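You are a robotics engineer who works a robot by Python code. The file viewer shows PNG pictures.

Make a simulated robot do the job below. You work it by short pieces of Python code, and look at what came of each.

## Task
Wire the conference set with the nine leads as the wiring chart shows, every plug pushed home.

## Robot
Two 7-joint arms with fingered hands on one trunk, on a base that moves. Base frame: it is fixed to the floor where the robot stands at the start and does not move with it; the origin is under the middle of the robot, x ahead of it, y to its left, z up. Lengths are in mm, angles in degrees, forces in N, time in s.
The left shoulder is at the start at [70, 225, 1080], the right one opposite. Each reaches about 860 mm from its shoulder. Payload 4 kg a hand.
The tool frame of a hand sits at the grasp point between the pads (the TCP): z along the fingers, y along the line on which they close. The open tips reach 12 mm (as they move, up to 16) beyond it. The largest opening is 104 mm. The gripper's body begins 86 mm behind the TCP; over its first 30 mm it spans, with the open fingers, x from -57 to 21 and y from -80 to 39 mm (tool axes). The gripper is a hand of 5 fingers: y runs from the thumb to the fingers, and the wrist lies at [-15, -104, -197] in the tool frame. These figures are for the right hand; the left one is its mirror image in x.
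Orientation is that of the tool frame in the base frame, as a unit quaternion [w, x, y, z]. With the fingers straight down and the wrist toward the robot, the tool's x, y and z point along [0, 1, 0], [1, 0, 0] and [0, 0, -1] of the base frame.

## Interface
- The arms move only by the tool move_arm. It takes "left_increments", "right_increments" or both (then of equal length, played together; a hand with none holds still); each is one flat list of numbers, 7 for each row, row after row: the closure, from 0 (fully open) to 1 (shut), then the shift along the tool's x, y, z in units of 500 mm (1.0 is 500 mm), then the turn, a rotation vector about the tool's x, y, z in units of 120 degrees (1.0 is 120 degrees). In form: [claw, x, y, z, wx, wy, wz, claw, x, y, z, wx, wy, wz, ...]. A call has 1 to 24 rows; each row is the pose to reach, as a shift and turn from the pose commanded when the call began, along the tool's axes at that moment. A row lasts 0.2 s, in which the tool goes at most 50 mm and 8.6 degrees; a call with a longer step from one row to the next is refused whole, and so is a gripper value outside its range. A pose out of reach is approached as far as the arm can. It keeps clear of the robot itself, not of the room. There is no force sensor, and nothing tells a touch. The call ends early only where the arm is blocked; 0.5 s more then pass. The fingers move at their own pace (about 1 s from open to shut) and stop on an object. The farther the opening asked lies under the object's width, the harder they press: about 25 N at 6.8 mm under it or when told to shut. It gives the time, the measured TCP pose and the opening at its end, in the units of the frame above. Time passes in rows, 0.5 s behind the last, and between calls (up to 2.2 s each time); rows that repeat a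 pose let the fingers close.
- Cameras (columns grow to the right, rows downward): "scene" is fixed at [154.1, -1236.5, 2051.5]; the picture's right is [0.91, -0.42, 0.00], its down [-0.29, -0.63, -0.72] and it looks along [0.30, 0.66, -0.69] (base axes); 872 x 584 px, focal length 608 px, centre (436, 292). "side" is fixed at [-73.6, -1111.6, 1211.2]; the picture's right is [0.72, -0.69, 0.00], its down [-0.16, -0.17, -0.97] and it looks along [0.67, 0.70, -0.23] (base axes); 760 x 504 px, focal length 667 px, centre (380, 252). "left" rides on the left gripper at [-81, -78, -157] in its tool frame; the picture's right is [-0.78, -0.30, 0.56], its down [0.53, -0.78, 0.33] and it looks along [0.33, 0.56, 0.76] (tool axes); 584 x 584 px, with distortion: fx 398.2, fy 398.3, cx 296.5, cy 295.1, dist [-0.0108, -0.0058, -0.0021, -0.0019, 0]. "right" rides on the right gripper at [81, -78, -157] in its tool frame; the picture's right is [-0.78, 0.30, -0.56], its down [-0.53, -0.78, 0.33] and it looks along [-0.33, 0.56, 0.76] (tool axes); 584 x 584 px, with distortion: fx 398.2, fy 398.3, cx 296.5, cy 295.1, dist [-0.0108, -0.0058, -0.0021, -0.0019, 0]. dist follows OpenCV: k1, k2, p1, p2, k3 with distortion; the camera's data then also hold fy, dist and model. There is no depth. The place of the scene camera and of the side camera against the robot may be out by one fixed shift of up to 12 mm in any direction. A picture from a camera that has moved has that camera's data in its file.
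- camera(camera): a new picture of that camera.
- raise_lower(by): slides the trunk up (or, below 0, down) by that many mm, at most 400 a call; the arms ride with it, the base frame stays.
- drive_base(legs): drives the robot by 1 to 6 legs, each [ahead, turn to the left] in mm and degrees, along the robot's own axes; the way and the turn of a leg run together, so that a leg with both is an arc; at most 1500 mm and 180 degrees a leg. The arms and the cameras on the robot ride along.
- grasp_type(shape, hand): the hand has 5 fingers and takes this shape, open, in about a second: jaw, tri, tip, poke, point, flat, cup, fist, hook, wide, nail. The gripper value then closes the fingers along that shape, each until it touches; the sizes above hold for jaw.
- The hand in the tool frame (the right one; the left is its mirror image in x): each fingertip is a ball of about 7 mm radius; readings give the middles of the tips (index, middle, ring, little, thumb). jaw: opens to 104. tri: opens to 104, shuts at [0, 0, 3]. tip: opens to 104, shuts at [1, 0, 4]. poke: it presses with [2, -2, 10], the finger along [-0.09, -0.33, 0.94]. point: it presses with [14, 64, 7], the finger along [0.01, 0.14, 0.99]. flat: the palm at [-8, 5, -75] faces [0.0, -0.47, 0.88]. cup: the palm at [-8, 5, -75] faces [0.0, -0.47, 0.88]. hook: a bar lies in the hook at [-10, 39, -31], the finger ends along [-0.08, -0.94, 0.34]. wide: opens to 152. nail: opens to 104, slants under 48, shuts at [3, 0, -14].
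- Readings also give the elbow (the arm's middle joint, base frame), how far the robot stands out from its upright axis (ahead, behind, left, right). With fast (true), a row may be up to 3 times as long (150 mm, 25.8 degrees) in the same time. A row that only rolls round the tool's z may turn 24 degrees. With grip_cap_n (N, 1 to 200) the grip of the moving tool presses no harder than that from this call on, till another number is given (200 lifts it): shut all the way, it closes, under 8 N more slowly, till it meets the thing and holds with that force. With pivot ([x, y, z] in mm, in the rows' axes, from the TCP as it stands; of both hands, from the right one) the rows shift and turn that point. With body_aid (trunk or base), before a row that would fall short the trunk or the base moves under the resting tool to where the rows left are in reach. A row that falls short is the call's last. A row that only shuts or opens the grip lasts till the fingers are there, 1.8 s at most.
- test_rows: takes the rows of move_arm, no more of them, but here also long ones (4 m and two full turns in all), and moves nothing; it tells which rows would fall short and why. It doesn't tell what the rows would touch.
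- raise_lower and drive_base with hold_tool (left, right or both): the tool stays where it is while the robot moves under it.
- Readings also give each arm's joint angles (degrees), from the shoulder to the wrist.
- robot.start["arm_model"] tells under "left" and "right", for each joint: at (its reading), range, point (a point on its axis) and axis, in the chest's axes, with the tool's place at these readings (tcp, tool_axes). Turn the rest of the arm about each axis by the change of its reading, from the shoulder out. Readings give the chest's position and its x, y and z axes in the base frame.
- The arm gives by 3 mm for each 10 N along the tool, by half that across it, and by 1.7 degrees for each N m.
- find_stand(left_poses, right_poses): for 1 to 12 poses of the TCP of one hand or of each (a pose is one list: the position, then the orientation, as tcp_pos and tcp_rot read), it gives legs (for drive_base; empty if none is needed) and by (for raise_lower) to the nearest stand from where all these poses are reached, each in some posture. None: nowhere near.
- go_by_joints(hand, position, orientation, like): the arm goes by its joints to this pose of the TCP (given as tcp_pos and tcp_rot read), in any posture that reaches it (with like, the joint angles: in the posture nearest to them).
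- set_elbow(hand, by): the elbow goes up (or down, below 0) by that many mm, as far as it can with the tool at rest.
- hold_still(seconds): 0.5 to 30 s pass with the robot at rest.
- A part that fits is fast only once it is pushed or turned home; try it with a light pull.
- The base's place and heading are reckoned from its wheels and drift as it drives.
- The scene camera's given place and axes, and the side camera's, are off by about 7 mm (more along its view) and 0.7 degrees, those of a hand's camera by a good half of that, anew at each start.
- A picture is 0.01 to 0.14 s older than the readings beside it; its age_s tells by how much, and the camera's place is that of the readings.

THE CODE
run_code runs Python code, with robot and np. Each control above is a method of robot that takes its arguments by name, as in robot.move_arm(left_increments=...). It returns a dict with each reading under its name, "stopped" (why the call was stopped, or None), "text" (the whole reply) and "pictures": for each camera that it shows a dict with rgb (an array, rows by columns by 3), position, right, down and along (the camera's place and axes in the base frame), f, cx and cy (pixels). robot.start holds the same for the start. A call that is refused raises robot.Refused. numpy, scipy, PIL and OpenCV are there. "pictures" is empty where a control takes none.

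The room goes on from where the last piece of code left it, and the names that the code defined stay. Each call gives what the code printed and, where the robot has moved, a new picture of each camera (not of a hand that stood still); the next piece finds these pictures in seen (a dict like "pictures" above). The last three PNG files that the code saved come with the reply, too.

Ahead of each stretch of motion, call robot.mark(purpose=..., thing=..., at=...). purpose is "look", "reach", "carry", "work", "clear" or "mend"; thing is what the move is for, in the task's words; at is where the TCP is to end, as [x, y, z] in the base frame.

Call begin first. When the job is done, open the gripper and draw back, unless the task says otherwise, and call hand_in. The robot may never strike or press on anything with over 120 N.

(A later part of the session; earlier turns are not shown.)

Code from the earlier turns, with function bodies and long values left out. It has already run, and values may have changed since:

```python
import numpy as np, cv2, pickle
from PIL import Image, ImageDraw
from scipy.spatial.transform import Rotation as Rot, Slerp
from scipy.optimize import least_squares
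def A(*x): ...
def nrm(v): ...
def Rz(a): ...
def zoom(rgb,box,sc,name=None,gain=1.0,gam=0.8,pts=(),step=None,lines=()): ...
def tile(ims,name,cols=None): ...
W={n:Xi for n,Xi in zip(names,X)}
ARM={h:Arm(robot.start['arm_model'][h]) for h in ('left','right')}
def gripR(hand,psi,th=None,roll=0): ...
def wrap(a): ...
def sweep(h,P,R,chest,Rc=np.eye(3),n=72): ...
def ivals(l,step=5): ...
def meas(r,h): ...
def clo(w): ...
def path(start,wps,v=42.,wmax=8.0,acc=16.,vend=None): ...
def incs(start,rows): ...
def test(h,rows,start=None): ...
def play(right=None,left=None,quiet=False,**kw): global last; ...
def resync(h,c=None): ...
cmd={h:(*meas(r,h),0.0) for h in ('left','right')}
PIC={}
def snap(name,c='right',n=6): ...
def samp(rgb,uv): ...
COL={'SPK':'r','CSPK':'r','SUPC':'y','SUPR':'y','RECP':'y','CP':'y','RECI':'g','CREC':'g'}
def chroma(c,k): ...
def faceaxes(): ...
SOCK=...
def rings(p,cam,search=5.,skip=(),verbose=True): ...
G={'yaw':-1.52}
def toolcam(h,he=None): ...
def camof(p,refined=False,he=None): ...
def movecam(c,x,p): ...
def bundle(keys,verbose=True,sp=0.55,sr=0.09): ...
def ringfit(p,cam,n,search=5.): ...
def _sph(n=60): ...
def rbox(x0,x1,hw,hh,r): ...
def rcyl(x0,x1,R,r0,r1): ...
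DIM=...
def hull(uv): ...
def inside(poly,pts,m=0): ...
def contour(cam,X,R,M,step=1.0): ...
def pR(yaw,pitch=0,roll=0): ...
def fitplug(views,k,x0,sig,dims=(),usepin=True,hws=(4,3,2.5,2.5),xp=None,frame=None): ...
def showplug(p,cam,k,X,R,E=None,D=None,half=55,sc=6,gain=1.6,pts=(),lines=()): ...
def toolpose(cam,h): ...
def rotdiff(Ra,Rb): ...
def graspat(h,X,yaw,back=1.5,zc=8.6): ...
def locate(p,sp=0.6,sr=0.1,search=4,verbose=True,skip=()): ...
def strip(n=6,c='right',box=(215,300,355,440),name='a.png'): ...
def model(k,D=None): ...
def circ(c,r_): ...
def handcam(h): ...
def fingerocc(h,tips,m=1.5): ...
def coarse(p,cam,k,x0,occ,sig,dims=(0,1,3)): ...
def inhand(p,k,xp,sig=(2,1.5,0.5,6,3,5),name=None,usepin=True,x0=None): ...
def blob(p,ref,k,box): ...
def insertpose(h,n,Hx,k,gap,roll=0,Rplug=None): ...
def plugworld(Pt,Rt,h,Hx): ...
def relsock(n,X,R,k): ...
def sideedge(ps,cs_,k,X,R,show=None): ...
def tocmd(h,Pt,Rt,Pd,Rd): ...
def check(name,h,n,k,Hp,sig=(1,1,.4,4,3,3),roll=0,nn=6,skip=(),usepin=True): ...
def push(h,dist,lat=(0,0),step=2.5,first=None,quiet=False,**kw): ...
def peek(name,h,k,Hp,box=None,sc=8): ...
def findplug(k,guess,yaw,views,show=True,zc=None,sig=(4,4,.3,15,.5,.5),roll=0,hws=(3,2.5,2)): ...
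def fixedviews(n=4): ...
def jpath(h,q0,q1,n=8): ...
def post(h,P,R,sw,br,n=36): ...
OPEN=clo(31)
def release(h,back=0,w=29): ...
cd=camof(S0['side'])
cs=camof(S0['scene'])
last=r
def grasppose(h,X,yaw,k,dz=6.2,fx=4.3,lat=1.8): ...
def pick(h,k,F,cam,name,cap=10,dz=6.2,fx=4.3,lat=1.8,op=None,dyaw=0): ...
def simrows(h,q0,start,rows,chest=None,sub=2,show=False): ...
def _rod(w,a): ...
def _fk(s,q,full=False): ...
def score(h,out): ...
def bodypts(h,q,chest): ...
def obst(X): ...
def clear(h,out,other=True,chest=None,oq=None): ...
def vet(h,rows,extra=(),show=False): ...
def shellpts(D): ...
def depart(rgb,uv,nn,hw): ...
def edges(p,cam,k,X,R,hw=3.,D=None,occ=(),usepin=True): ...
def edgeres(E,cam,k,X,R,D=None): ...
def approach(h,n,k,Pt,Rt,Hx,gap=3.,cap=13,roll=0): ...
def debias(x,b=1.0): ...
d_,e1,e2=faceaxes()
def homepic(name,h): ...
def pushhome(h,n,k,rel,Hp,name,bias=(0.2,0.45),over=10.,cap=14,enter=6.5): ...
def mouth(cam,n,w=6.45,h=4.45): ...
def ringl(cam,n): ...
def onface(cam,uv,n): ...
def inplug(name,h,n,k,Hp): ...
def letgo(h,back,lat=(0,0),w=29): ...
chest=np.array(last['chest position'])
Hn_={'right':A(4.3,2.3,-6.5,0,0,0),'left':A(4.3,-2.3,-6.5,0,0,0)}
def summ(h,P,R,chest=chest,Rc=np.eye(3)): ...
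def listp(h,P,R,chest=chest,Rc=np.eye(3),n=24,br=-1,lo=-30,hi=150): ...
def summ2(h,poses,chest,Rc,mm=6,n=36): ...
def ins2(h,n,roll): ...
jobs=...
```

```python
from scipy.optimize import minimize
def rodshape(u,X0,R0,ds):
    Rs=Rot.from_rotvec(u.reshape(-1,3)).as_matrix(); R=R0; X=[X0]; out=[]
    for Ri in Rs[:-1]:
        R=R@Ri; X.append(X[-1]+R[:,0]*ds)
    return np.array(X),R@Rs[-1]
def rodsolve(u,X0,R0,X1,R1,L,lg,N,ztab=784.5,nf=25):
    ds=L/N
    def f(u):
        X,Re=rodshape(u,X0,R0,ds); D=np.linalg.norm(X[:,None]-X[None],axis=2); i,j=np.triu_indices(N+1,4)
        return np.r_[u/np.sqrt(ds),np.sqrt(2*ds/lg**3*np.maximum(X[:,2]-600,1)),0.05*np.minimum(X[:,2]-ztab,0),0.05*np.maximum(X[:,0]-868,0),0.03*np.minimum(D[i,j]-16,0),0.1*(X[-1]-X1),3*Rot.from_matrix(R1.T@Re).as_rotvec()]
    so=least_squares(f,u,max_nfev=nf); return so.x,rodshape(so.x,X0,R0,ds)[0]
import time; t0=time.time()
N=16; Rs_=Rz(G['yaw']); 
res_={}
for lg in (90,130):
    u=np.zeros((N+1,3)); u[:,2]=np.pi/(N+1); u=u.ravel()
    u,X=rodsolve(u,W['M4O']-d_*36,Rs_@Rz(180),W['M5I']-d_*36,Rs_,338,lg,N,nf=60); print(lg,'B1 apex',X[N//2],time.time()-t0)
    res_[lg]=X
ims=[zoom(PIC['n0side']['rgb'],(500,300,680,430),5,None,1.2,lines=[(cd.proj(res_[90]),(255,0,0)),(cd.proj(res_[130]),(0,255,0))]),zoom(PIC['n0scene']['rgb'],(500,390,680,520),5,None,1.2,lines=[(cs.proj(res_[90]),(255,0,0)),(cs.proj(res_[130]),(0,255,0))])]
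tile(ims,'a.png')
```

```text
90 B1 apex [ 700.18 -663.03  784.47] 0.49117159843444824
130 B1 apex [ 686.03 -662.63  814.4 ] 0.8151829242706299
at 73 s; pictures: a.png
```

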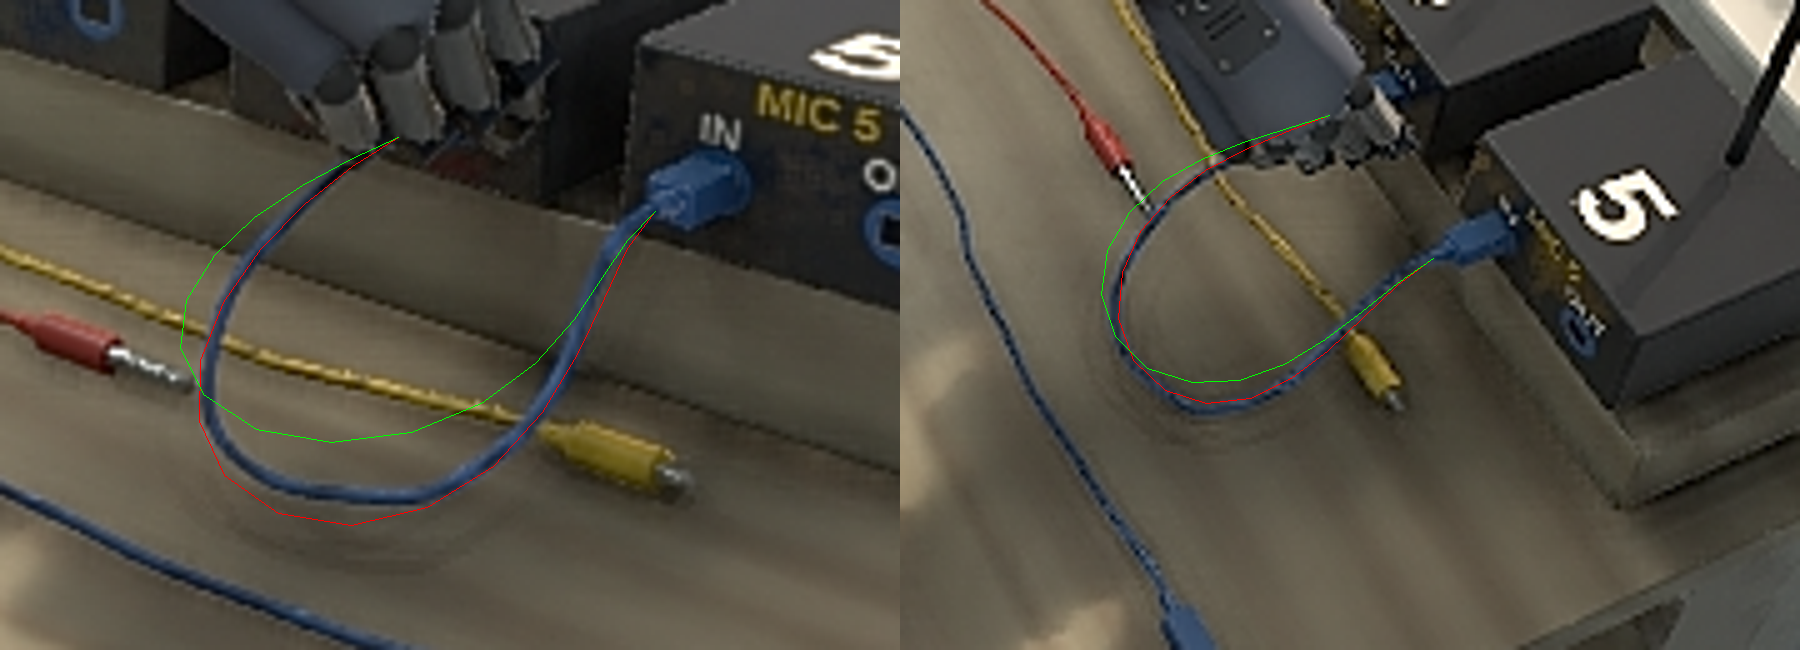

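```python
N=22; lg=100; Lr=375
X0=W['CSPK']-d_*36; R0=Rs_@Rz(180)
def rodrun(X0,R0,way,L,u=None,steps=5):
    if u is None: u=np.zeros((N+1,3)); u[:6,2]=np.pi/12; u=u.ravel()
    out=[]; prev=None
    for P,R in way:
        for t in (np.linspace(0,1,steps+1)[1:] if prev is not None else [1]):
            if prev is None: Pp,Rp=P,R
            else: Pp=prev[0]+(P-prev[0])*t; Rp=prev[1]@Rot.from_rotvec(t*Rot.from_matrix(prev[1].T@R).as_rotvec()).as_matrix()
            u,X=rodsolve(u,X0,R0,Pp-Rp[:,0]*23,Rp,L,lg,N,nf=40)
        prev=(P,R); out.append((X,u.reshape(-1,3)/(L/N)))
    return out
def drawrods(rods,name,xr=(560,900),yr=(-300,440)):
    im=Image.new('RGB',(2*(yr[1]-yr[0]),2*(xr[1]-xr[0])+2*260),(255,255,255)); d=ImageDraw.Draw(im); cols=['red','green','blue','orange','purple','black','cyan','gray']
    top=lambda X:(2*(yr[1]-X[1]),2*(xr[1]-X[0])); fr=lambda X:(2*(yr[1]-X[1]),im.height-2*(X[2]-780))
    for n in SOCK:
        for f in (top,fr): a,b=f(W[n]); d.ellipse([a-10,b-10,a+10,b+10],outline='black'); d.text((a+10,b),n,fill='black')
    for X,c in zip(rods,cols):
        for f in (top,fr): d.line([f(x) for x in X],fill=c,width=3)
    im.save(name)
way=[(A(785,-195,789),Rz(-90)),(A(785,-100,880),Rz(-60)),(A(800,60,930),Rz(-20)),(A(810,180,950),Rz(0)),(A(815,280,910),Rz(0)),(W['SPK']-d_*63,Rs_),(W['SPK']-d_*13,Rs_)]
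o=rodrun(X0,R0,way,Lr); drawrods([x[0] for x in o],'a.png')
for X,k in o: print('end curvature (twist,pitch,yaw) 1/m',k[-1]*1000,'first',k[0]*1000)
```

```text
end curvature (twist,pitch,yaw) 1/m [-0.88  0.19  1.05] first [-0.88 11.65 30.2 ]
end curvature (twist,pitch,yaw) 1/m [-0.37 12.93 -1.22] first [-0.37 11.86  4.79]
end curvature (twist,pitch,yaw) 1/m [ 3.05 13.83 -3.77] first [ 3.04 12.63 -5.25]
end curvature (twist,pitch,yaw) 1/m [ 6.57 10.02 -2.59] first [ 6.57 13.46 -9.64]
end curvature (twist,pitch,yaw) 1/m [10.3   6.43  2.36] first [ 10.29  14.43 -13.44]
end curvature (twist,pitch,yaw) 1/m [14.02  3.23  1.27] first [14.02 12.75 -8.67]
end curvature (twist,pitch,yaw) 1/m [14.49  1.92  2.83] first [ 14.5   13.84 -10.47]
at 73 s; pictures: a.png
```

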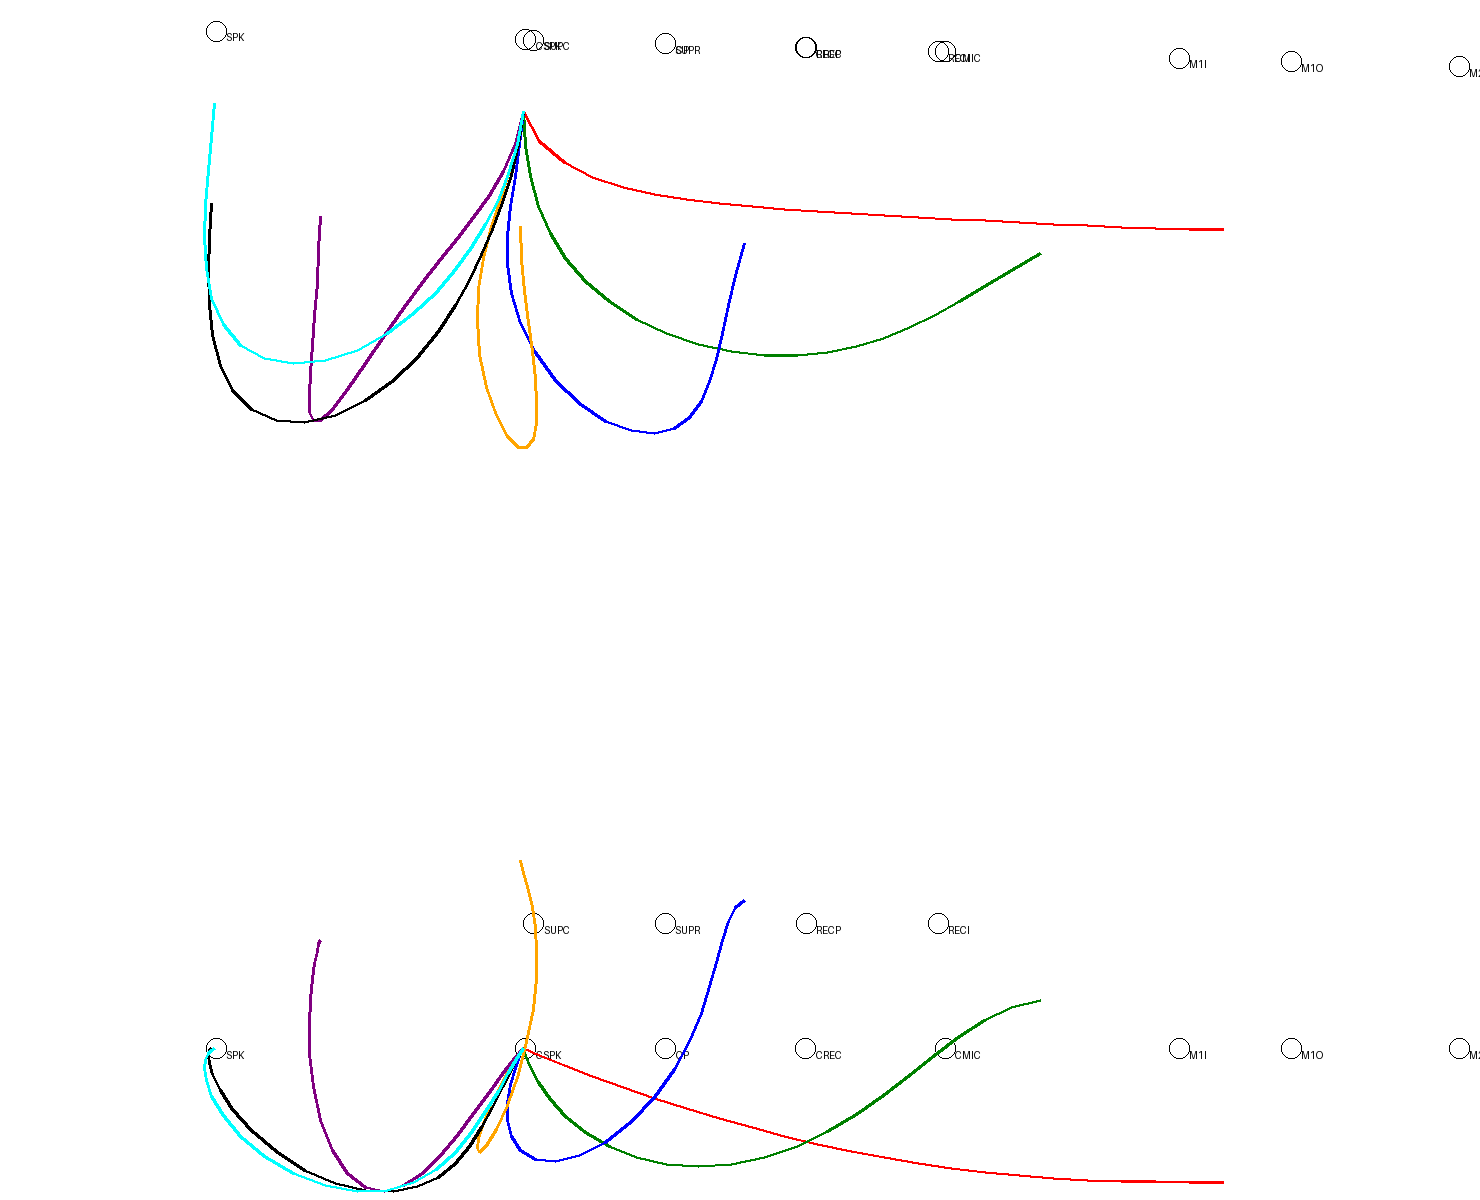

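```python
def bestm(h,poses,chest,Rc=np.eye(3),f=lambda q:q[5]<0 and q[6]>0,n=72):
    Ss=[{} for _ in poses]
    for D,(P,R) in zip(Ss,poses):
        for s in sweep(h,P,R,chest,Rc,n=n):
            if s[1][1]<90 and f(s[1]) and s[0]>-20: D[s[0]]=s
    sw=set.intersection(*[set(D) for D in Ss])
    if not sw: return None
    b=max(sw,key=lambda s:min(D[s][3] for D in Ss)); return b,min(D[b][3] for D in Ss),Ss[-1][b][1]
for n in ('CSPK','CP','RECP'):
  for dz in (-60,0,80,160):
    o=[]
    for roll in (20,35,50,65,80):
        b=bestm('right',ins2('right',n,roll),A(258.1,0.9,1119+dz))
        o.append('r%d:'%roll+('-' if b is None else 'sw%d m%.0f'%b[:2]))
    print(n,dz,o)
```

```text
CSPK -60 ['r20:-', 'r35:-', 'r50:sw20 m1', 'r65:sw10 m3', 'r80:sw0 m2']
CSPK 0 ['r20:-', 'r35:-', 'r50:sw15 m1', 'r65:sw10 m2', 'r80:sw0 m4']
CSPK 80 ['r20:-', 'r35:-', 'r50:sw15 m1', 'r65:sw5 m5', 'r80:sw0 m7']
CSPK 160 ['r20:-', 'r35:-', 'r50:sw10 m1', 'r65:sw5 m3', 'r80:sw0 m7']
CP -60 ['r20:-', 'r35:-', 'r50:sw20 m6', 'r65:sw10 m9', 'r80:sw0 m8']
CP 0 ['r20:-', 'r35:sw20 m6', 'r50:sw15 m10', 'r65:sw5 m9', 'r80:sw0 m10']
CP 80 ['r20:sw35 m5', 'r35:sw20 m8', 'r50:sw10 m9', 'r65:sw5 m12', 'r80:sw5 m13']
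CP 160 ['r20:sw30 m2', 'r35:sw15 m6', 'r50:sw10 m9', 'r65:sw5 m12', 'r80:sw5 m16']
RECP -60 ['r20:-', 'r35:-', 'r50:-', 'r65:sw20 m4', 'r80:sw0 m12']
RECP 0 ['r20:-', 'r35:-', 'r50:sw30 m4', 'r65:sw10 m11', 'r80:sw0 m14']
RECP 80 ['r20:sw10 m2', 'r35:sw5 m7', 'r50:sw10 m14', 'r65:sw5 m16', 'r80:sw5 m17']
RECP 160 ['r20:sw20 m10', 'r35:sw15 m15', 'r50:sw10 m17', 'r65:sw5 m18', 'r80:sw5 m21']
at 73 s; pictures: none, as the robot has not moved
```

```python
for th in (38,48):
  TH=th
  for hd in (0,10,20):
    for dz in (80,160):
        o=[]
        for roll in (35,50,65,80):
            b=bestm('right',ins2('right','CSPK',roll),A(258.1,0.9,1119+dz),Rz(hd))
            o.append('r%d:'%roll+('-' if b is None else 'sw%d m%.0f'%b[:2]))
        print('TH',th,'hd',hd,'dz',dz,o)
TH=38.
for roll in (50,65,80):
    print(roll); listp('right',*insertpose('right','CSPK',Hn_['right'],'r',-35,roll),chest=A(258.1,0.9,1199),n=36,lo=-10,hi=30)
```

```text
TH 38 hd 0 dz 80 ['r35:-', 'r50:sw15 m1', 'r65:sw5 m5', 'r80:sw0 m7']
TH 38 hd 0 dz 160 ['r35:-', 'r50:sw10 m1', 'r65:sw5 m3', 'r80:sw0 m7']
TH 38 hd 10 dz 80 ['r35:sw15 m5', 'r50:sw5 m7', 'r65:sw0 m7', 'r80:sw-5 m10']
TH 38 hd 10 dz 160 ['r35:sw10 m3', 'r50:sw0 m6', 'r65:sw-5 m8', 'r80:sw-5 m11']
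TH 38 hd 20 dz 80 ['r35:sw5 m10', 'r50:sw0 m10', 'r65:sw-5 m10', 'r80:sw-10 m12']
TH 38 hd 20 dz 160 ['r35:sw0 m9', 'r50:sw-5 m9', 'r65:sw-10 m11', 'r80:sw-10 m13']
TH 48 hd 0 dz 80 ['r35:-', 'r50:-', 'r65:-', 'r80:sw-10 m0']
TH 48 hd 0 dz 160 ['r35:-', 'r50:-', 'r65:-', 'r80:-']
TH 48 hd 10 dz 80 ['r35:sw5 m1', 'r50:sw-5 m1', 'r65:sw-10 m2', 'r80:sw-15 m3']
TH 48 hd 10 dz 160 ['r35:-', 'r50:-', 'r65:sw-15 m1', 'r80:sw-15 m1']
TH 48 hd 20 dz 80 ['r35:sw0 m6', 'r50:sw-10 m5', 'r65:sw-15 m5', 'r80:sw-15 m3']
TH 48 hd 20 dz 160 ['r35:sw-10 m3', 'r50:sw-15 m3', 'r65:sw-15 m1', 'r80:sw-15 m1']
50
    -10.0 [ 31. -30. -26.  64. -23. -78. 153.] el [488. -49. 968.] m -7
    0.0 [ 34. -26. -33.  64. -16. -80. 159.] el [504. -70. 966.] m -3
    10.0 [ 37. -22. -40.  64.  -8. -81. 164.] el [523. -89. 968.] m 1
    20.0 [ 41. -18. -48.  64.  -0. -82. 170.] el [ 541. -107.  975.] m 2
    30.0 [ 45. -15. -55.  64.   7. -81. 175.] el [ 559. -123.  986.] m -3
65
    -10.0 [ 26. -26. -25.  72. -10. -71. 154.] el [475. -74. 944.] m -3
    0.0 [ 29. -21. -32.  72.  -4. -71. 160.] el [492. -98. 941.] m 2
    10.0 [ 33. -16. -39.  72.   2. -72. 166.] el [ 511. -121.  944.] m 6
    20.0 [ 37. -12. -46.  72.   8. -71. 173.] el [ 530. -142.  951.] m -1
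    30.0 [ 41.  -8. -54.  72.  14. -70. 179.] el [ 550. -161.  963.] m -7
80
    -10.0 [ 23. -21. -23.  75.   4. -61. 152.] el [462. -96. 925.] m 2
    0.0 [ 25. -16. -30.  75.   9. -60. 159.] el [ 478. -122.  923.] m 7
    10.0 [ 29. -11. -38.  75.  13. -59. 167.] el [ 497. -147.  925.] m 5
    20.0 [ 33.  -7. -45.  75.  17. -57. 174.] el [ 516. -170.  933.] m -2
    30.0 [  37.   -3.  -53.   75.   21.  -55. -179.] el [ 536. -191.  945.] m -7
at 73 s; pictures: none, as the robot has not moved
```

```python
for th in (28,33):
  TH=th
  for dz in (40,100,160):
        o=[]
        for roll in (35,45,55,65,80):
            b=bestm('right',ins2('right','CSPK',roll),A(258.1,0.9,1119+dz))
            o.append('r%d:'%roll+('-' if b is None else 'sw%d m%.0f'%b[:2]))
        print('TH',th,'dz',dz,o)
TH=38.
def postc(h,P,R,sw,br,ch,n=72):
    S=[s for s in sweep(h,P,R,ch,n=n) if s[1][5]*br>0 and s[1][1]<90 and s[3]>1]
    return min(S,key=lambda s:abs(s[0]-sw)) if S else None
Pg,Rg=grasppose('right',(759,-139),90,'r')
for dz in (0,80,160):
  ch=A(258.1,0.9,1119+dz)
  for roll in (45,65):
    Pi,Ri=insertpose('right','CSPK',Hn_['right'],'r',20,roll)
    rows=path((Pg,Rg,1),[(Pg+A(0,15,35),Rg,1),(A(765,10,875),gripR('right',50,None,roll*.5),1),(Pi-d_*20,Ri,1),(Pi,Ri,1),(Pi+d_*60,Ri,1)])
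    for br,sw in ((1,50),(1,70),(1,90),(-1,10),(-1,40)):
        s=postc('right',Pg,Rg,sw,br,ch)
        if s is None: continue
        out=simrows('right',s[1],(Pg,Rg,1),rows,chest=ch,sub=1); print(dz,roll,br,s[0],np.round(s[1]),'->',np.round(out[-1][0]),'err %.1f m %.0f mend %.0f step %.0f el %.0f'%score('right',out))
```

```text
TH 28 dz 40 ['r35:sw40 m1', 'r45:sw25 m4', 'r55:sw20 m7', 'r65:sw15 m9', 'r80:sw10 m12']
TH 28 dz 100 ['r35:sw35 m0', 'r45:sw25 m4', 'r55:sw20 m7', 'r65:sw15 m10', 'r80:sw10 m12']
TH 28 dz 160 ['r35:-', 'r45:sw25 m3', 'r55:sw20 m7', 'r65:sw15 m9', 'r80:sw15 m13']
TH 33 dz 40 ['r35:sw35 m0', 'r45:sw25 m2', 'r55:sw15 m5', 'r65:sw10 m6', 'r80:sw5 m9']
TH 33 dz 100 ['r35:-', 'r45:sw20 m3', 'r55:sw15 m5', 'r65:sw10 m7', 'r80:sw5 m10']
TH 33 dz 160 ['r35:-', 'r45:sw20 m2', 'r55:sw15 m4', 'r65:sw10 m7', 'r80:sw10 m10']
0 45 1 50.0 [  12.   41.  -23.  115. -131.   54. -133.] -> [  59.  -14.  -62.   66. -160.   92.   -1.] err 0.0 m 1 mend 4 step 16 el 845
0 45 1 70.0 [  25.   55.  -45.  115. -131.   41. -118.] -> [  59.  -14.  -62.   66. -160.   92.   -1.] err 0.0 m 1 mend 4 step 13 el 876
0 45 1 90.0 [  54.   63.  -81.  115. -139.   29.  -96.] -> [  60.  -14.  -63.   66. -159.   92.    0.] err 0.0 m 3 mend 5 step 11 el 934
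0 45 -1 10.0 [  6.   9.   3. 115.  40. -79.  20.] -> [ 47. -23. -43.  66.  -4. -94. 164.] err 0.0 m 0 mend 0 step 15 el 798
0 45 -1 40.0 [  8.  34. -15. 115.  48. -61.  40.] -> [ 49. -22. -45.  66.  -0. -94. 166.] err 0.0 m 1 mend 1 step 15 el 829
0 65 1 50.0 [  12.   41.  -23.  115. -131.   54. -133.] -> [  49.   -7.  -54.   78. -160.   79.    2.] err 0.0 m 0 mend 4 step 12 el 844
0 65 1 70.0 [  25.   55.  -45.  115. -131.   41. -118.] -> [  50.   -7.  -56.   78. -159.   79.    3.] err 0.0 m 1 mend 5 step 12 el 859
0 65 1 90.0 [  54.   63.  -81.  115. -139.   29.  -96.] -> [  55.   -4.  -63.   78. -153.   77.    8.] err 0.0 m 7 mend 11 step 10 el 914
0 65 -1 10.0 [  6.   9.   3. 115.  40. -79.  20.] -> [ 35. -23. -30.  78.  -3. -83. 159.] err 0.0 m 0 mend 0 step 12 el 798
0 65 -1 40.0 [  8.  34. -15. 115.  48. -61.  40.] -> [ 35. -23. -30.  78.  -3. -83. 159.] err 0.0 m 0 mend 0 step 12 el 833
80 45 1 50.0 [   8.   38.  -26.  105. -132.   43. -142.] -> [  56.  -13.  -69.   59. -160.   81.    3.] err 0.0 m 0 mend 4 step 18 el 898
80 45 1 70.0 [  20.   50.  -48.  105. -135.   31. -123.] -> [  56.  -13.  -69.   59. -160.   81.    3.] err 0.0 m 0 mend 4 step 16 el 929
80 45 1 90.0 [  44.   57.  -80.  105. -150.   21.  -94.] -> [  55.  -14.  -69.   59. -160.   82.    3.] err 0.0 m 0 mend 4 step 12 el 966
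80 45 -1 10.0 [  1.   8.   3. 105.  41. -67.  10.] -> [ 41. -23. -43.  59.  -8. -83. 165.] err 0.0 m 0 mend 0 step 15 el 871
80 45 -1 40.0 [  4.  31. -18. 105.  48. -49.  31.] -> [ 41. -23. -43.  59.  -8. -83. 165.] err 0.0 m 0 mend 0 step 15 el 881
80 65 1 50.0 [   8.   38.  -26.  105. -132.   43. -142.] -> [  49.   -4.  -65.   71. -157.   66.    8.] err 0.0 m 1 mend 7 step 13 el 897
80 65 1 70.0 [  20.   50.  -48.  105. -135.   31. -123.] -> [  49.   -4.  -65.   71. -157.   66.    8.] err 0.0 m 1 mend 7 step 13 el 910
80 65 1 90.0 [  44.   57.  -80.  105. -150.   21.  -94.] -> [  49.   -4.  -65.   71. -157.   66.    8.] err 0.0 m 1 mend 7 step 13 el 941
80 65 -1 10.0 [  1.   8.   3. 105.  41. -67.  10.] -> [ 29. -23. -28.  71.  -6. -71. 157.] err 0.0 m 0 mend 0 step 12 el 872
80 65 -1 40.0 [  4.  31. -18. 105.  48. -49.  31.] -> [ 29. -23. -28.  71.  -6. -71. 157.] err 0.0 m 0 mend 0 step 12 el 886
160 45 1 50.0 [   7.   34.  -30.   92. -128.   33. -153.] -> [  53.  -16.  -77.   47. -159.   68.    6.] err 0.0 m 0 mend 5 step 39 el 971
160 45 1 70.0 [  18.   44.  -52.   92. -133.   21. -132.] -> [  53.  -16.  -77.   47. -159.   69.    6.] err 0.0 m 0 mend 5 step 37 el 989
160 45 1 90.0 [  37.   50.  -80.   92. -161.   13.  -89.] -> [  53.  -16.  -77.   47. -159.   68.    6.] err 0.0 m 0 mend 5 step 11 el 1053
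160 45 -1 10.0 [ -0.   7.   2.  92.  45. -55.  -0.] -> [ 39. -23. -45.  47.  -9. -70. 169.] err 0.0 m 0 mend 0 step 16 el 949
160 45 -1 40.0 [  3.  27. -21.  92.  52. -39.  20.] -> [ 39. -23. -45.  47.  -9. -70. 169.] err 0.0 m 0 mend 0 step 15 el 951
160 65 1 50.0 [   7.   34.  -30.   92. -128.   33. -153.] -> [  49.   -5.  -75.   58. -156.   53.   12.] err 0.0 m 0 mend 8 step 17 el 962
160 65 1 70.0 [  18.   44.  -52.   92. -133.   21. -132.] -> [  49.   -5.  -76.   58. -156.   52.   13.] err 0.0 m 0 mend 8 step 14 el 977
160 65 1 90.0 [  37.   50.  -80.   92. -161.   13.  -89.] -> [  49.   -5.  -75.   58. -156.   53.   12.] err 0.0 m 0 mend 8 step 14 el 1003
160 65 -1 10.0 [ -0.   7.   2.  92.  45. -55.  -0.] -> [ 27. -23. -26.  58.  -8. -57. 156.] err 0.0 m 0 mend 0 step 13 el 949
160 65 -1 40.0 [  3.  27. -21.  92.  52. -39.  20.] -> [ 27. -22. -28.  58.  -7. -57. 158.] err 0.0 m 1 mend 1 step 13 el 954
at 73 s; pictures: none, as the robot has not moved
```

```python
resync('left',0.0)
views0=[(PIC['s0scene'],cs,()),(PIC['s0side'],cd,())]
FRa=findplug('r',W['Ra'],90,views0,zc=788.8); ims=FRa['ims']
FRb=findplug('r',W['Rb'],-90,views0,zc=788.8); tile(ims+FRb['ims'],'a.png',2)
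ch0=np.array(last['chest position']); ch1=ch0+A(0,0,80)
def chain(h,q0,segs):
    """segs: (name,start,rows,chest)"""
    q=np.array(q0,float); res=[]
    for nm,st,rows,ch in segs:
        out=simrows(h,q,st,rows,chest=ch,sub=1); q=out[-1][0]; res.append(out)
        print(nm,len(rows),'rows q',np.round(q),'el',np.round(out[-1][2]),'err %.1f m %.0f mend %.0f step %.0f el %.0f'%score(h,out),clear(h,out,other=False,chest=ch))
    return res
up=lambda s,z:(s[0]+A(0,0,z),s[1],s[2])
# right
Pg,Rg=grasppose('right',FRa['X'],FRa['x'][3],'r',dz=3.8); hov=(Pg+A(-14,-4,48),Rg,OPEN); P0,R0_,c0=cmd['right']
r1=path(cmd['right'],[(P0+A(-18,0,28),R0_,OPEN),(A(775,-520,925),gripR('right',20),OPEN),(A(748,-280,900),gripR('right',70),OPEN),hov])
r2=path(hov,[(Pg,Rg,OPEN)]); st=up((Pg,Rg,1),80)
for roll in (50,65):
    Pi,Ri=insertpose('right','CSPK',A(4.3,2,-4,0,0,0),'r',20,roll)
    r3=path(st,[(A(765,60,875),gripR('right',70,None,roll*.2),1),(A(785,170,868),gripR('right',30,None,roll*.8),1),(Pi,Ri,1)]); r4=path((Pi,Ri,1),[(Pi+d_*60,Ri,1)],v=10)
    chain('right',last['right_joint angles'],[('transit',cmd['right'],r1,ch0),('down',hov,r2,ch0),('carry',st,r3,ch1),('push',(Pi,Ri,1),r4,ch1)])
# left
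for wp in (A(780,290,930),A(760,270,960)):
    wait=(wp,gripR('left',-60),OPEN); l1=path(cmd['left'],[(A(820,170,1080),Rot.from_matrix(np.array([cmd['left'][1],wait[1]])).mean().as_matrix(),OPEN),wait])
    PgL,RgL=grasppose('left',(780,-195),-90,'r',dz=3.8); w2=up(wait,80)
    l2=path(w2,[(A(760,0,940),gripR('left',-80),OPEN),(PgL+A(-14,4,48),RgL,OPEN),(PgL,RgL,OPEN)])
    PiL,RiL=insertpose('left','SPK',A(4.3,-2,-4,0,0,0),'r',20,0)
    l3=path((PgL,RgL,1),[(PgL+A(0,15,40),RgL,1),(A(780,0,905),gripR('left',-45),1),(A(795,180,930),gripR('left',-10),1),(A(805,290,890),RiL,1),(PiL,RiL,1),(PiL+d_*60,RiL,1)])
    chain('left',last['left_joint angles'],[('wait',cmd['left'],l1,ch0),('pick',w2,l2,ch1),('carry',(PgL,RgL,1),l3,ch1)])
```

```text
plug [ 761.99 -139.76  788.86   85.29   -0.01   -0.  ] sd [0.68 1.14 0.28 4.18 0.5  0.5 ] mad 0.19
plug [ 751.16 -558.91  788.84  -92.28    0.02   -0.  ] sd [0.51 1.32 0.26 3.04 0.5  0.5 ] mad 0.19
transit 17 rows q [-65. 128.  30. 124.  -3. -25. 157.] el [ 526. -478. 1192.] err 0.0 m 1 mend 1 step 27 el 993 {'mics': (8, 0, 1), 'plinth': (29, 0, 0), 'gooseneck': (42, 0, 20)}
down 4 rows q [-66. 138.  26. 118. -14. -27. 172.] el [ 563. -440. 1204.] err 26.3 m 0 mend 0 step 5 el 1195 {'table': (22, 3, 1)}
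carry 18 rows q [-66. 147.  53.  99.  96. -28. 172.] el [ 594. -390. 1304.] err 301.4 m 0 mend 0 step 9 el 1287 {'stack': (40, 5, 0), 'gooseneck': (-10, 17, 20)}
push 7 rows q [-66. 147.  53.  93.  96. -28. 172.] el [ 594. -390. 1304.] err 323.4 m 0 mend 0 step 1 el 1304 {'gooseneck': (-9, 0, 20)}
transit 17 rows q [-65. 128.  30. 124.  -3. -25. 157.] el [ 526. -478. 1192.] err 0.0 m 1 mend 1 step 27 el 993 {'mics': (8, 0, 1), 'plinth': (29, 0, 0), 'gooseneck': (42, 0, 20)}
down 4 rows q [-66. 138.  26. 118. -14. -27. 172.] el [ 563. -440. 1204.] err 26.3 m 0 mend 0 step 5 el 1195 {'table': (22, 3, 1)}
carry 19 rows q [-66. 147.  47.  99. 107. -12. 172.] el [ 594. -391. 1302.] err 291.5 m 0 mend 0 step 11 el 1287 {'stack': (34, 18, 5), 'gooseneck': (-25, 16, 20)}
push 7 rows q [-66. 147.  47.  94. 107. -13. 172.] el [ 594. -391. 1303.] err 314.5 m 0 mend 0 step 1 el 1302 {'stack': (35, 0, 5), 'gooseneck': (-10, 0, 20)}
wait 11 rows q [ 12.  46.   3. 127.  44. -78.  69.] el [393. 463. 898.] err 0.0 m 0 mend 17 step 12 el 898 {'wall': (-71, 8, 25), 'handle': (-30, 10, 24)}
pick 16 rows q [ 27.  -4. -54.  79.   5. -49.  72.] el [490. 189. 913.] err 0.0 m 13 mend 19 step 8 el 912 {'table': (0, 15, 1), 'wall': (-67, 0, 25), 'handle': (-29, 0, 24)}
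carry 20 rows q [ 20.  15. -13.  97. -25. -86. 109.] el [456. 305. 905.] err 0.0 m 9 mend 29 step 8 el 887 {'table': (9, 0, 1), 'plinth': (17, 19, 1), 'speaker': (-3, 19, 1), 'handle': (44, 16, 24)}
wait 10 rows q [ 15.  45.   4. 132.  44. -86.  72.] el [409. 458. 898.] err 0.0 m 0 mend 12 step 13 el 898 {'wall': (-66, 8, 25), 'handle': (-18, 9, 24)}
pick 16 rows q [ 28.  -4. -54.  79.   5. -49.  72.] el [490. 189. 913.] err 0.0 m 10 mend 19 step 8 el 911 {'table': (0, 15, 1), 'wall': (-62, 0, 25), 'handle': (-17, 0, 24)}
carry 20 rows q [ 20.  15. -13.  97. -25. -86. 109.] el [456. 305. 905.] err 0.0 m 9 mend 29 step 8 el 887 {'table': (9, 0, 1), 'plinth': (17, 19, 1), 'speaker': (-3, 19, 1), 'handle': (44, 16, 24)}
at 73 s; pictures: a.png
```

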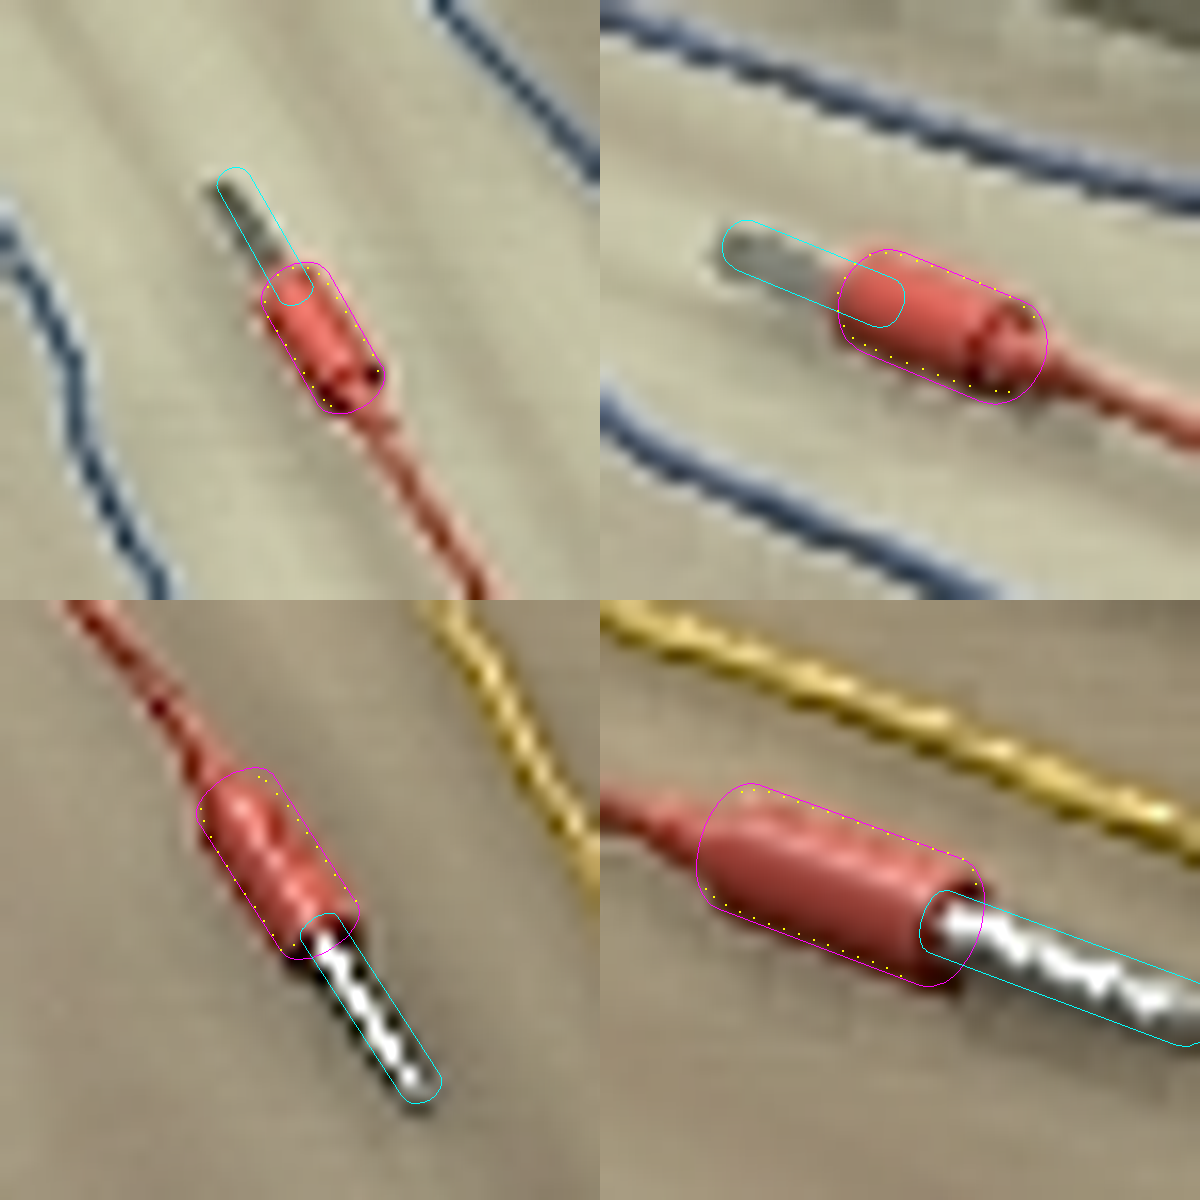

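```python
Pg,Rg=grasppose('right',(761,-139.5),89,'r',dz=3.8); hov=(Pg+A(-14,-4,48),Rg,OPEN); r2=path(hov,[(Pg,Rg,OPEN)]); st=up((Pg,Rg,1),80)
for nm,wps in (('a',[(A(805,-520,915),gripR('right',5),OPEN),(A(790,-280,905),gripR('right',35),OPEN)]),
               ('b',[(A(805,-520,915),gripR('right',0),OPEN),(A(800,-250,905),gripR('right',15),OPEN)]),
               ('c',[(A(805,-540,905),gripR('right',10),OPEN),(A(790,-300,885),gripR('right',50),OPEN)])):
    r1=path(cmd['right'],[(P0+A(-18,0,28),R0_,OPEN)]+wps+[hov]); print(nm)
    o=chain('right',last['right_joint angles'],[('transit',cmd['right'],r1,ch0),('down',hov,r2,ch0)])
    print('   j2',np.round([x[0][1] for x in o[0]]))
    print(test('right',r1+r2))
```

```text
a
transit 19 rows q [ 28.  59. -43. 122.  50. -45.  67.] el [ 425. -501.  967.] err 0.0 m 12 mend 22 step 9 el 951 {'mics': (8, 0, 1), 'plinth': (29, 0, 0), 'gooseneck': (42, 0, 20)}
down 4 rows q [ 26.  55. -46. 115.  47. -41.  64.] el [ 428. -486.  945.] err 0.0 m 23 mend 29 step 3 el 945 {'table': (0, 3, 1)}
   j2 [65. 69. 72. 73. 72. 70. 67. 64. 61. 58. 56. 56. 56. 57. 58. 59. 59. 59. 59.]
every row is in reach
b
transit 22 rows q [ 34.  62. -50. 122.  49. -42.  71.] el [ 432. -508.  986.] err 0.0 m 2 mend 22 step 9 el 916 {'mics': (8, 0, 1), 'plinth': (30, 0, 0), 'gooseneck': (42, 0, 20)}
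down 4 rows q [ 31.  58. -53. 115.  46. -38.  69.] el [ 437. -494.  962.] err 0.0 m 23 mend 29 step 3 el 962 {'table': (0, 3, 1)}
   j2 [65. 69. 71. 71. 68. 64. 60. 55. 50. 45. 41. 39. 41. 44. 47. 50. 53. 56. 59. 61. 62. 62.]
every row is in reach
c
transit 16 rows q [ 25.  58. -39. 122.  50. -47.  65.] el [ 422. -496.  956.] err 0.0 m 18 mend 22 step 9 el 956 {'mics': (8, 0, 1), 'plinth': (30, 0, 0), 'gooseneck': (42, 0, 20)}
down 4 rows q [ 23.  53. -42. 115.  47. -42.  62.] el [ 423. -481.  935.] err 0.0 m 23 mend 29 step 3 el 935 {'table': (0, 3, 1)}
   j2 [65. 69. 74. 77. 77. 77. 75. 72. 69. 67. 64. 63. 61. 59. 58. 58.]
every row is in reach
at 73 s; pictures: scene, side
```

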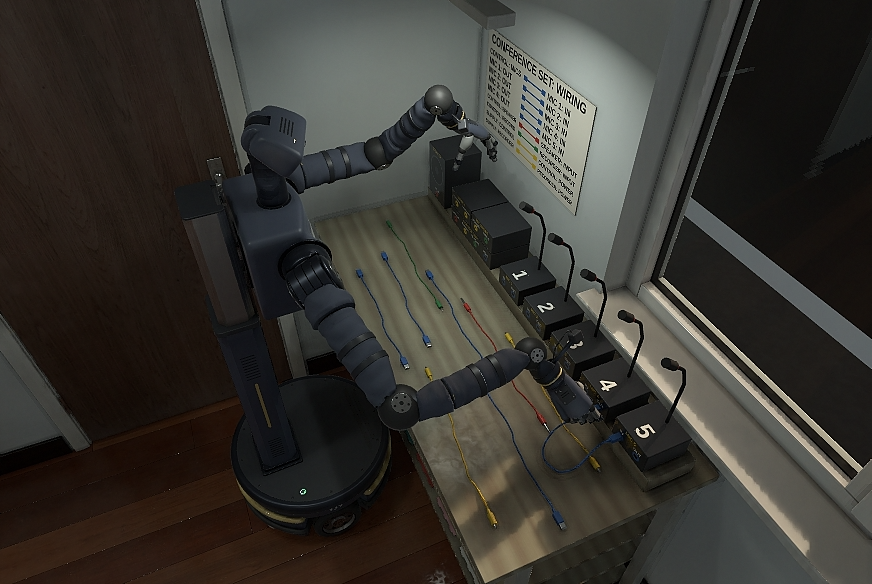

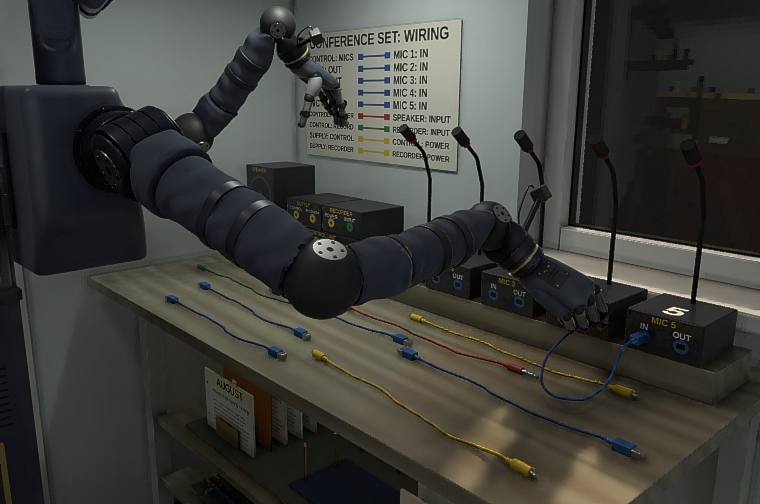

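```python
def tst(h,poses):
    t=robot.test_rows(**{h+'_increments':incs(cmd[h],poses)}); return t['text'].split('\nclock')[0][:420]
for th in (38,33):
    TH=th
    Pg,Rg=grasppose('right',(761,-139.5),89,'r',dz=3.8); hov=(Pg+A(-14,-4,48),Rg,OPEN)
    pre=[(P0+A(-18,0,28),R0_,OPEN),(A(805,-530,910),gripR('right',7),OPEN),(A(790,-290,895),gripR('right',42),OPEN),hov,(Pg,Rg,1)]
    for roll in (40,50,60):
        Pi,Ri=insertpose('right','CSPK',A(4.3,2,-4,0,0,0),'r',20,roll)
        post_=[(A(765,60,875),gripR('right',70,None,roll*.2),1),(A(785,170,868),gripR('right',30,None,roll*.8),1),(Pi,Ri,1),(Pi+d_*20,Ri,1),(Pi+d_*40,Ri,1),(Pi+d_*62,Ri,1),(Pi+d_*62,Rz(-8)@Ri,1)]
        print(th,roll,tst('right',pre+[up(s,-80) for s in post_]))
TH=38.
```

```text
38 40 right hand would fall short: row 8, 9, 10, 11, 12 (row 8: the arm would meet the robot's body; short by 6.0 mm and 7.0 degrees; another posture of the arm reaches the last pose; with body_aid the robot looks for a place from which the rows are in reach)
right fingertips at the last pose, as now bent (base frame): [[875.0, 158.0, 761.0], [834.0, 161.0, 806.0], [818.0, 168.0, 804.0], [805.0, 173.0, 804.0], [880.0, 191.
38 50 right hand would fall short: row 8, 9, 10, 11, 12 (row 8: the arm would meet the robot's body; short by 5.0 mm and 6.0 degrees; another posture of the arm reaches the last pose; with body_aid the robot looks for a place from which the rows are in reach)
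right fingertips at the last pose, as now bent (base frame): [[875.0, 161.0, 758.0], [833.0, 156.0, 801.0], [817.0, 164.0, 800.0], [804.0, 169.0, 801.0], [879.0, 188.
38 60 right hand would fall short: row 8, 9, 10, 11, 12 (row 8: the arm would meet the robot's body; short by 4.0 mm and 4.0 degrees; another posture of the arm reaches the last pose; with body_aid the robot looks for a place from which the rows are in reach)
right fingertips at the last pose, as now bent (base frame): [[876.0, 164.0, 755.0], [833.0, 152.0, 796.0], [817.0, 160.0, 796.0], [804.0, 165.0, 797.0], [879.0, 185.
33 40 right hand would fall short: row 8, 9, 10, 11, 12 (row 8: the arm would meet the robot's body; short by 3.0 mm and 3.0 degrees; another posture of the arm reaches the last pose; with body_aid the robot looks for a place from which the rows are in reach)
right fingertips at the last pose, as now bent (base frame): [[874.0, 158.0, 761.0], [837.0, 158.0, 808.0], [820.0, 165.0, 807.0], [807.0, 169.0, 808.0], [879.0, 191.
33 50 right hand would fall short: row 12 (row 12: the arm would meet the robot's body; short by 0.0 mm and 6.0 degrees; another posture of the arm reaches the last pose; with body_aid the robot looks for a place from which the rows are in reach)
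right fingertips at the last pose, as now bent (base frame): [[875.0, 161.0, 758.0], [836.0, 153.0, 803.0], [820.0, 160.0, 803.0], [806.0, 164.0, 804.0], [879.0, 188.0, 792.0]]
33 60 right hand would fall short: row 12 (row 12: the arm would meet the robot's body; short by 0.0 mm and 4.0 degrees; another posture of the arm reaches the last pose; with body_aid the robot looks for a place from which the rows are in reach)
right fingertips at the last pose, as now bent (base frame): [[875.0, 164.0, 755.0], [835.0, 149.0, 798.0], [819.0, 155.0, 798.0], [805.0, 159.0, 800.0], [878.0, 185.0, 794.0]]
at 73 s; pictures: scene, side
```

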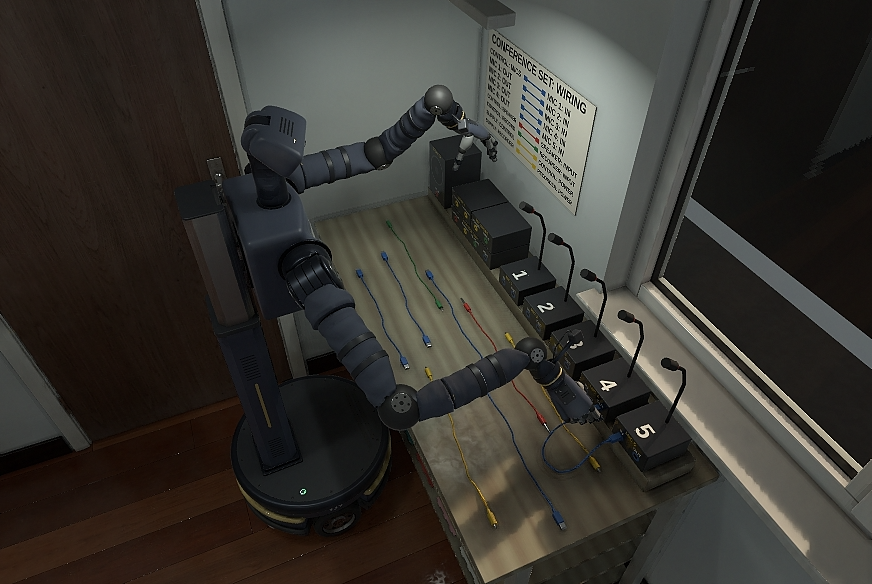

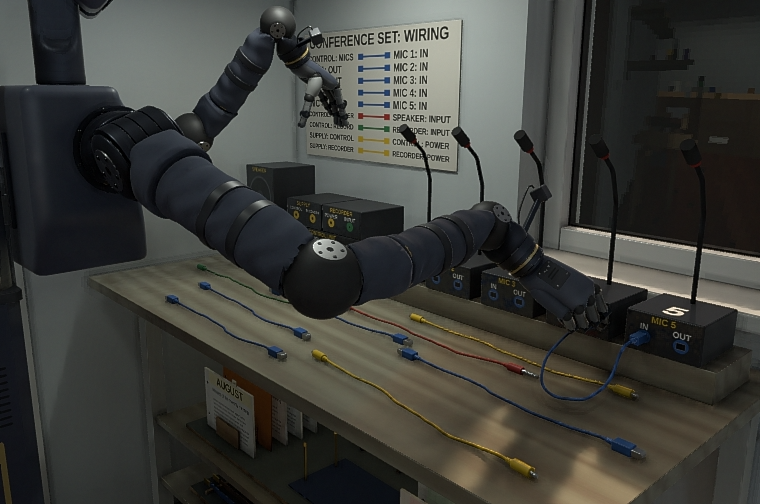

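```python
def jcheck(h,q0,q1,ch=None,n=24,other=True,show=False):
    ch=np.array(last['chest position']) if ch is None else ch
    out=[(q0+(q1-q0)*t,0,None) for t in np.linspace(0,1,n+1)]; Ps=np.array([ARM[h].fk(o[0])[0]+ch for o in out]); u=nrm(Ps[-1]-Ps[0]); dv=Ps-Ps[0]; dv=np.linalg.norm(dv-np.outer(np.clip(dv@u,0,np.linalg.norm(Ps[-1]-Ps[0])),u),axis=1)
    if show: print(np.round(Ps[::3]))
    return 'dev %.0f sink %.0f len %.0f'%(dv.max(),min(Ps[0,2],Ps[-1,2])-Ps[:,2].min(),np.linalg.norm(np.diff(Ps,axis=0),axis=1).sum()),clear(h,out,other,ch)
Pg,Rg=grasppose('right',(761,-139.5),89,'r',dz=3.8); hov=(Pg+A(-14,-4,48),Rg,OPEN)
for mid in ((A(790,-600,915),gripR('right',0),OPEN),(A(790,-500,920),gripR('right',15),OPEN),(A(780,-400,930),gripR('right',35),OPEN)):
    r1=path(cmd['right'],[(P0+A(-18,0,28),R0_,OPEN),mid]); qa=simrows('right',last['right_joint angles'],cmd['right'],r1,sub=1)[-1][0]; print(mid[0],np.round(qa))
    for sw in (60,80,100):
        s=postc('right',hov[0],hov[1],sw,1,ch0); print('   ',s[0],np.round(s[1]),*jcheck('right',qa,s[1],show=sw==80))
```

```text
[ 790. -600.  915.] [  3.  81.  -5. 103.  32. -70. 126.]
    60.0 [  18.   51.  -28.  122. -129.   53. -121.] dev 190 sink 0 len 677 {'mics': (40, 4, 1), 'gooseneck': (17, 9, 9)}
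[[ 790. -600.  915.]
 [ 831. -571.  942.]
 [ 862. -524.  972.]
 [ 881. -455. 1005.]
 [ 881. -364. 1028.]
 [ 855. -261. 1024.]
 [ 810. -174.  980.]
 [ 766. -134.  909.]
 [ 749. -148.  840.]]
    80.0 [  39.   64.  -57.  122. -132.   40. -105.] dev 191 sink 0 len 678 {'mics': (43, 3, 1), 'gooseneck': (12, 9, 9)}
    100.0 [  80.   67. -105.  122. -143.   27.  -81.] dev 200 sink 0 len 707 {'mics': (41, 4, 1), 'gooseneck': (11, 11, 9)}
[ 790. -500.  920.] [ -1.  83.  -4. 116.  34. -67. 125.]
    60.0 [  18.   51.  -28.  122. -129.   53. -121.] dev 184 sink 0 len 597 {'gooseneck': (29, 10, 7)}
[[ 790. -500.  920.]
 [ 825. -478.  947.]
 [ 849. -443.  977.]
 [ 861. -390. 1009.]
 [ 856. -315. 1031.]
 [ 829. -229. 1026.]
 [ 789. -158.  983.]
 [ 756. -127.  910.]
 [ 749. -148.  840.]]
    80.0 [  39.   64.  -57.  122. -132.   40. -105.] dev 179 sink 0 len 591 {'gooseneck': (27, 10, 7)}
    100.0 [  80.   67. -105.  122. -143.   27.  -81.] dev 182 sink 0 len 613 {'gooseneck': (25, 10, 7)}
[ 780. -400.  930.] [-20.  92.  10. 125.  38. -55. 123.]
    60.0 [  18.   51.  -28.  122. -129.   53. -121.] dev 147 sink 0 len 470 {}
[[ 780. -400.  930.]
 [ 803. -395.  951.]
 [ 819. -379.  973.]
 [ 828. -345.  997.]
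 [ 823. -290. 1013.]
 [ 802. -221. 1007.]
 [ 770. -160.  968.]
 [ 746. -132.  903.]
 [ 749. -148.  840.]]
    80.0 [  39.   64.  -57.  122. -132.   40. -105.] dev 138 sink 0 len 460 {}
    100.0 [  80.   67. -105.  122. -143.   27.  -81.] dev 137 sink 0 len 475 {}
at 73 s; pictures: none, as the robot has not moved
```

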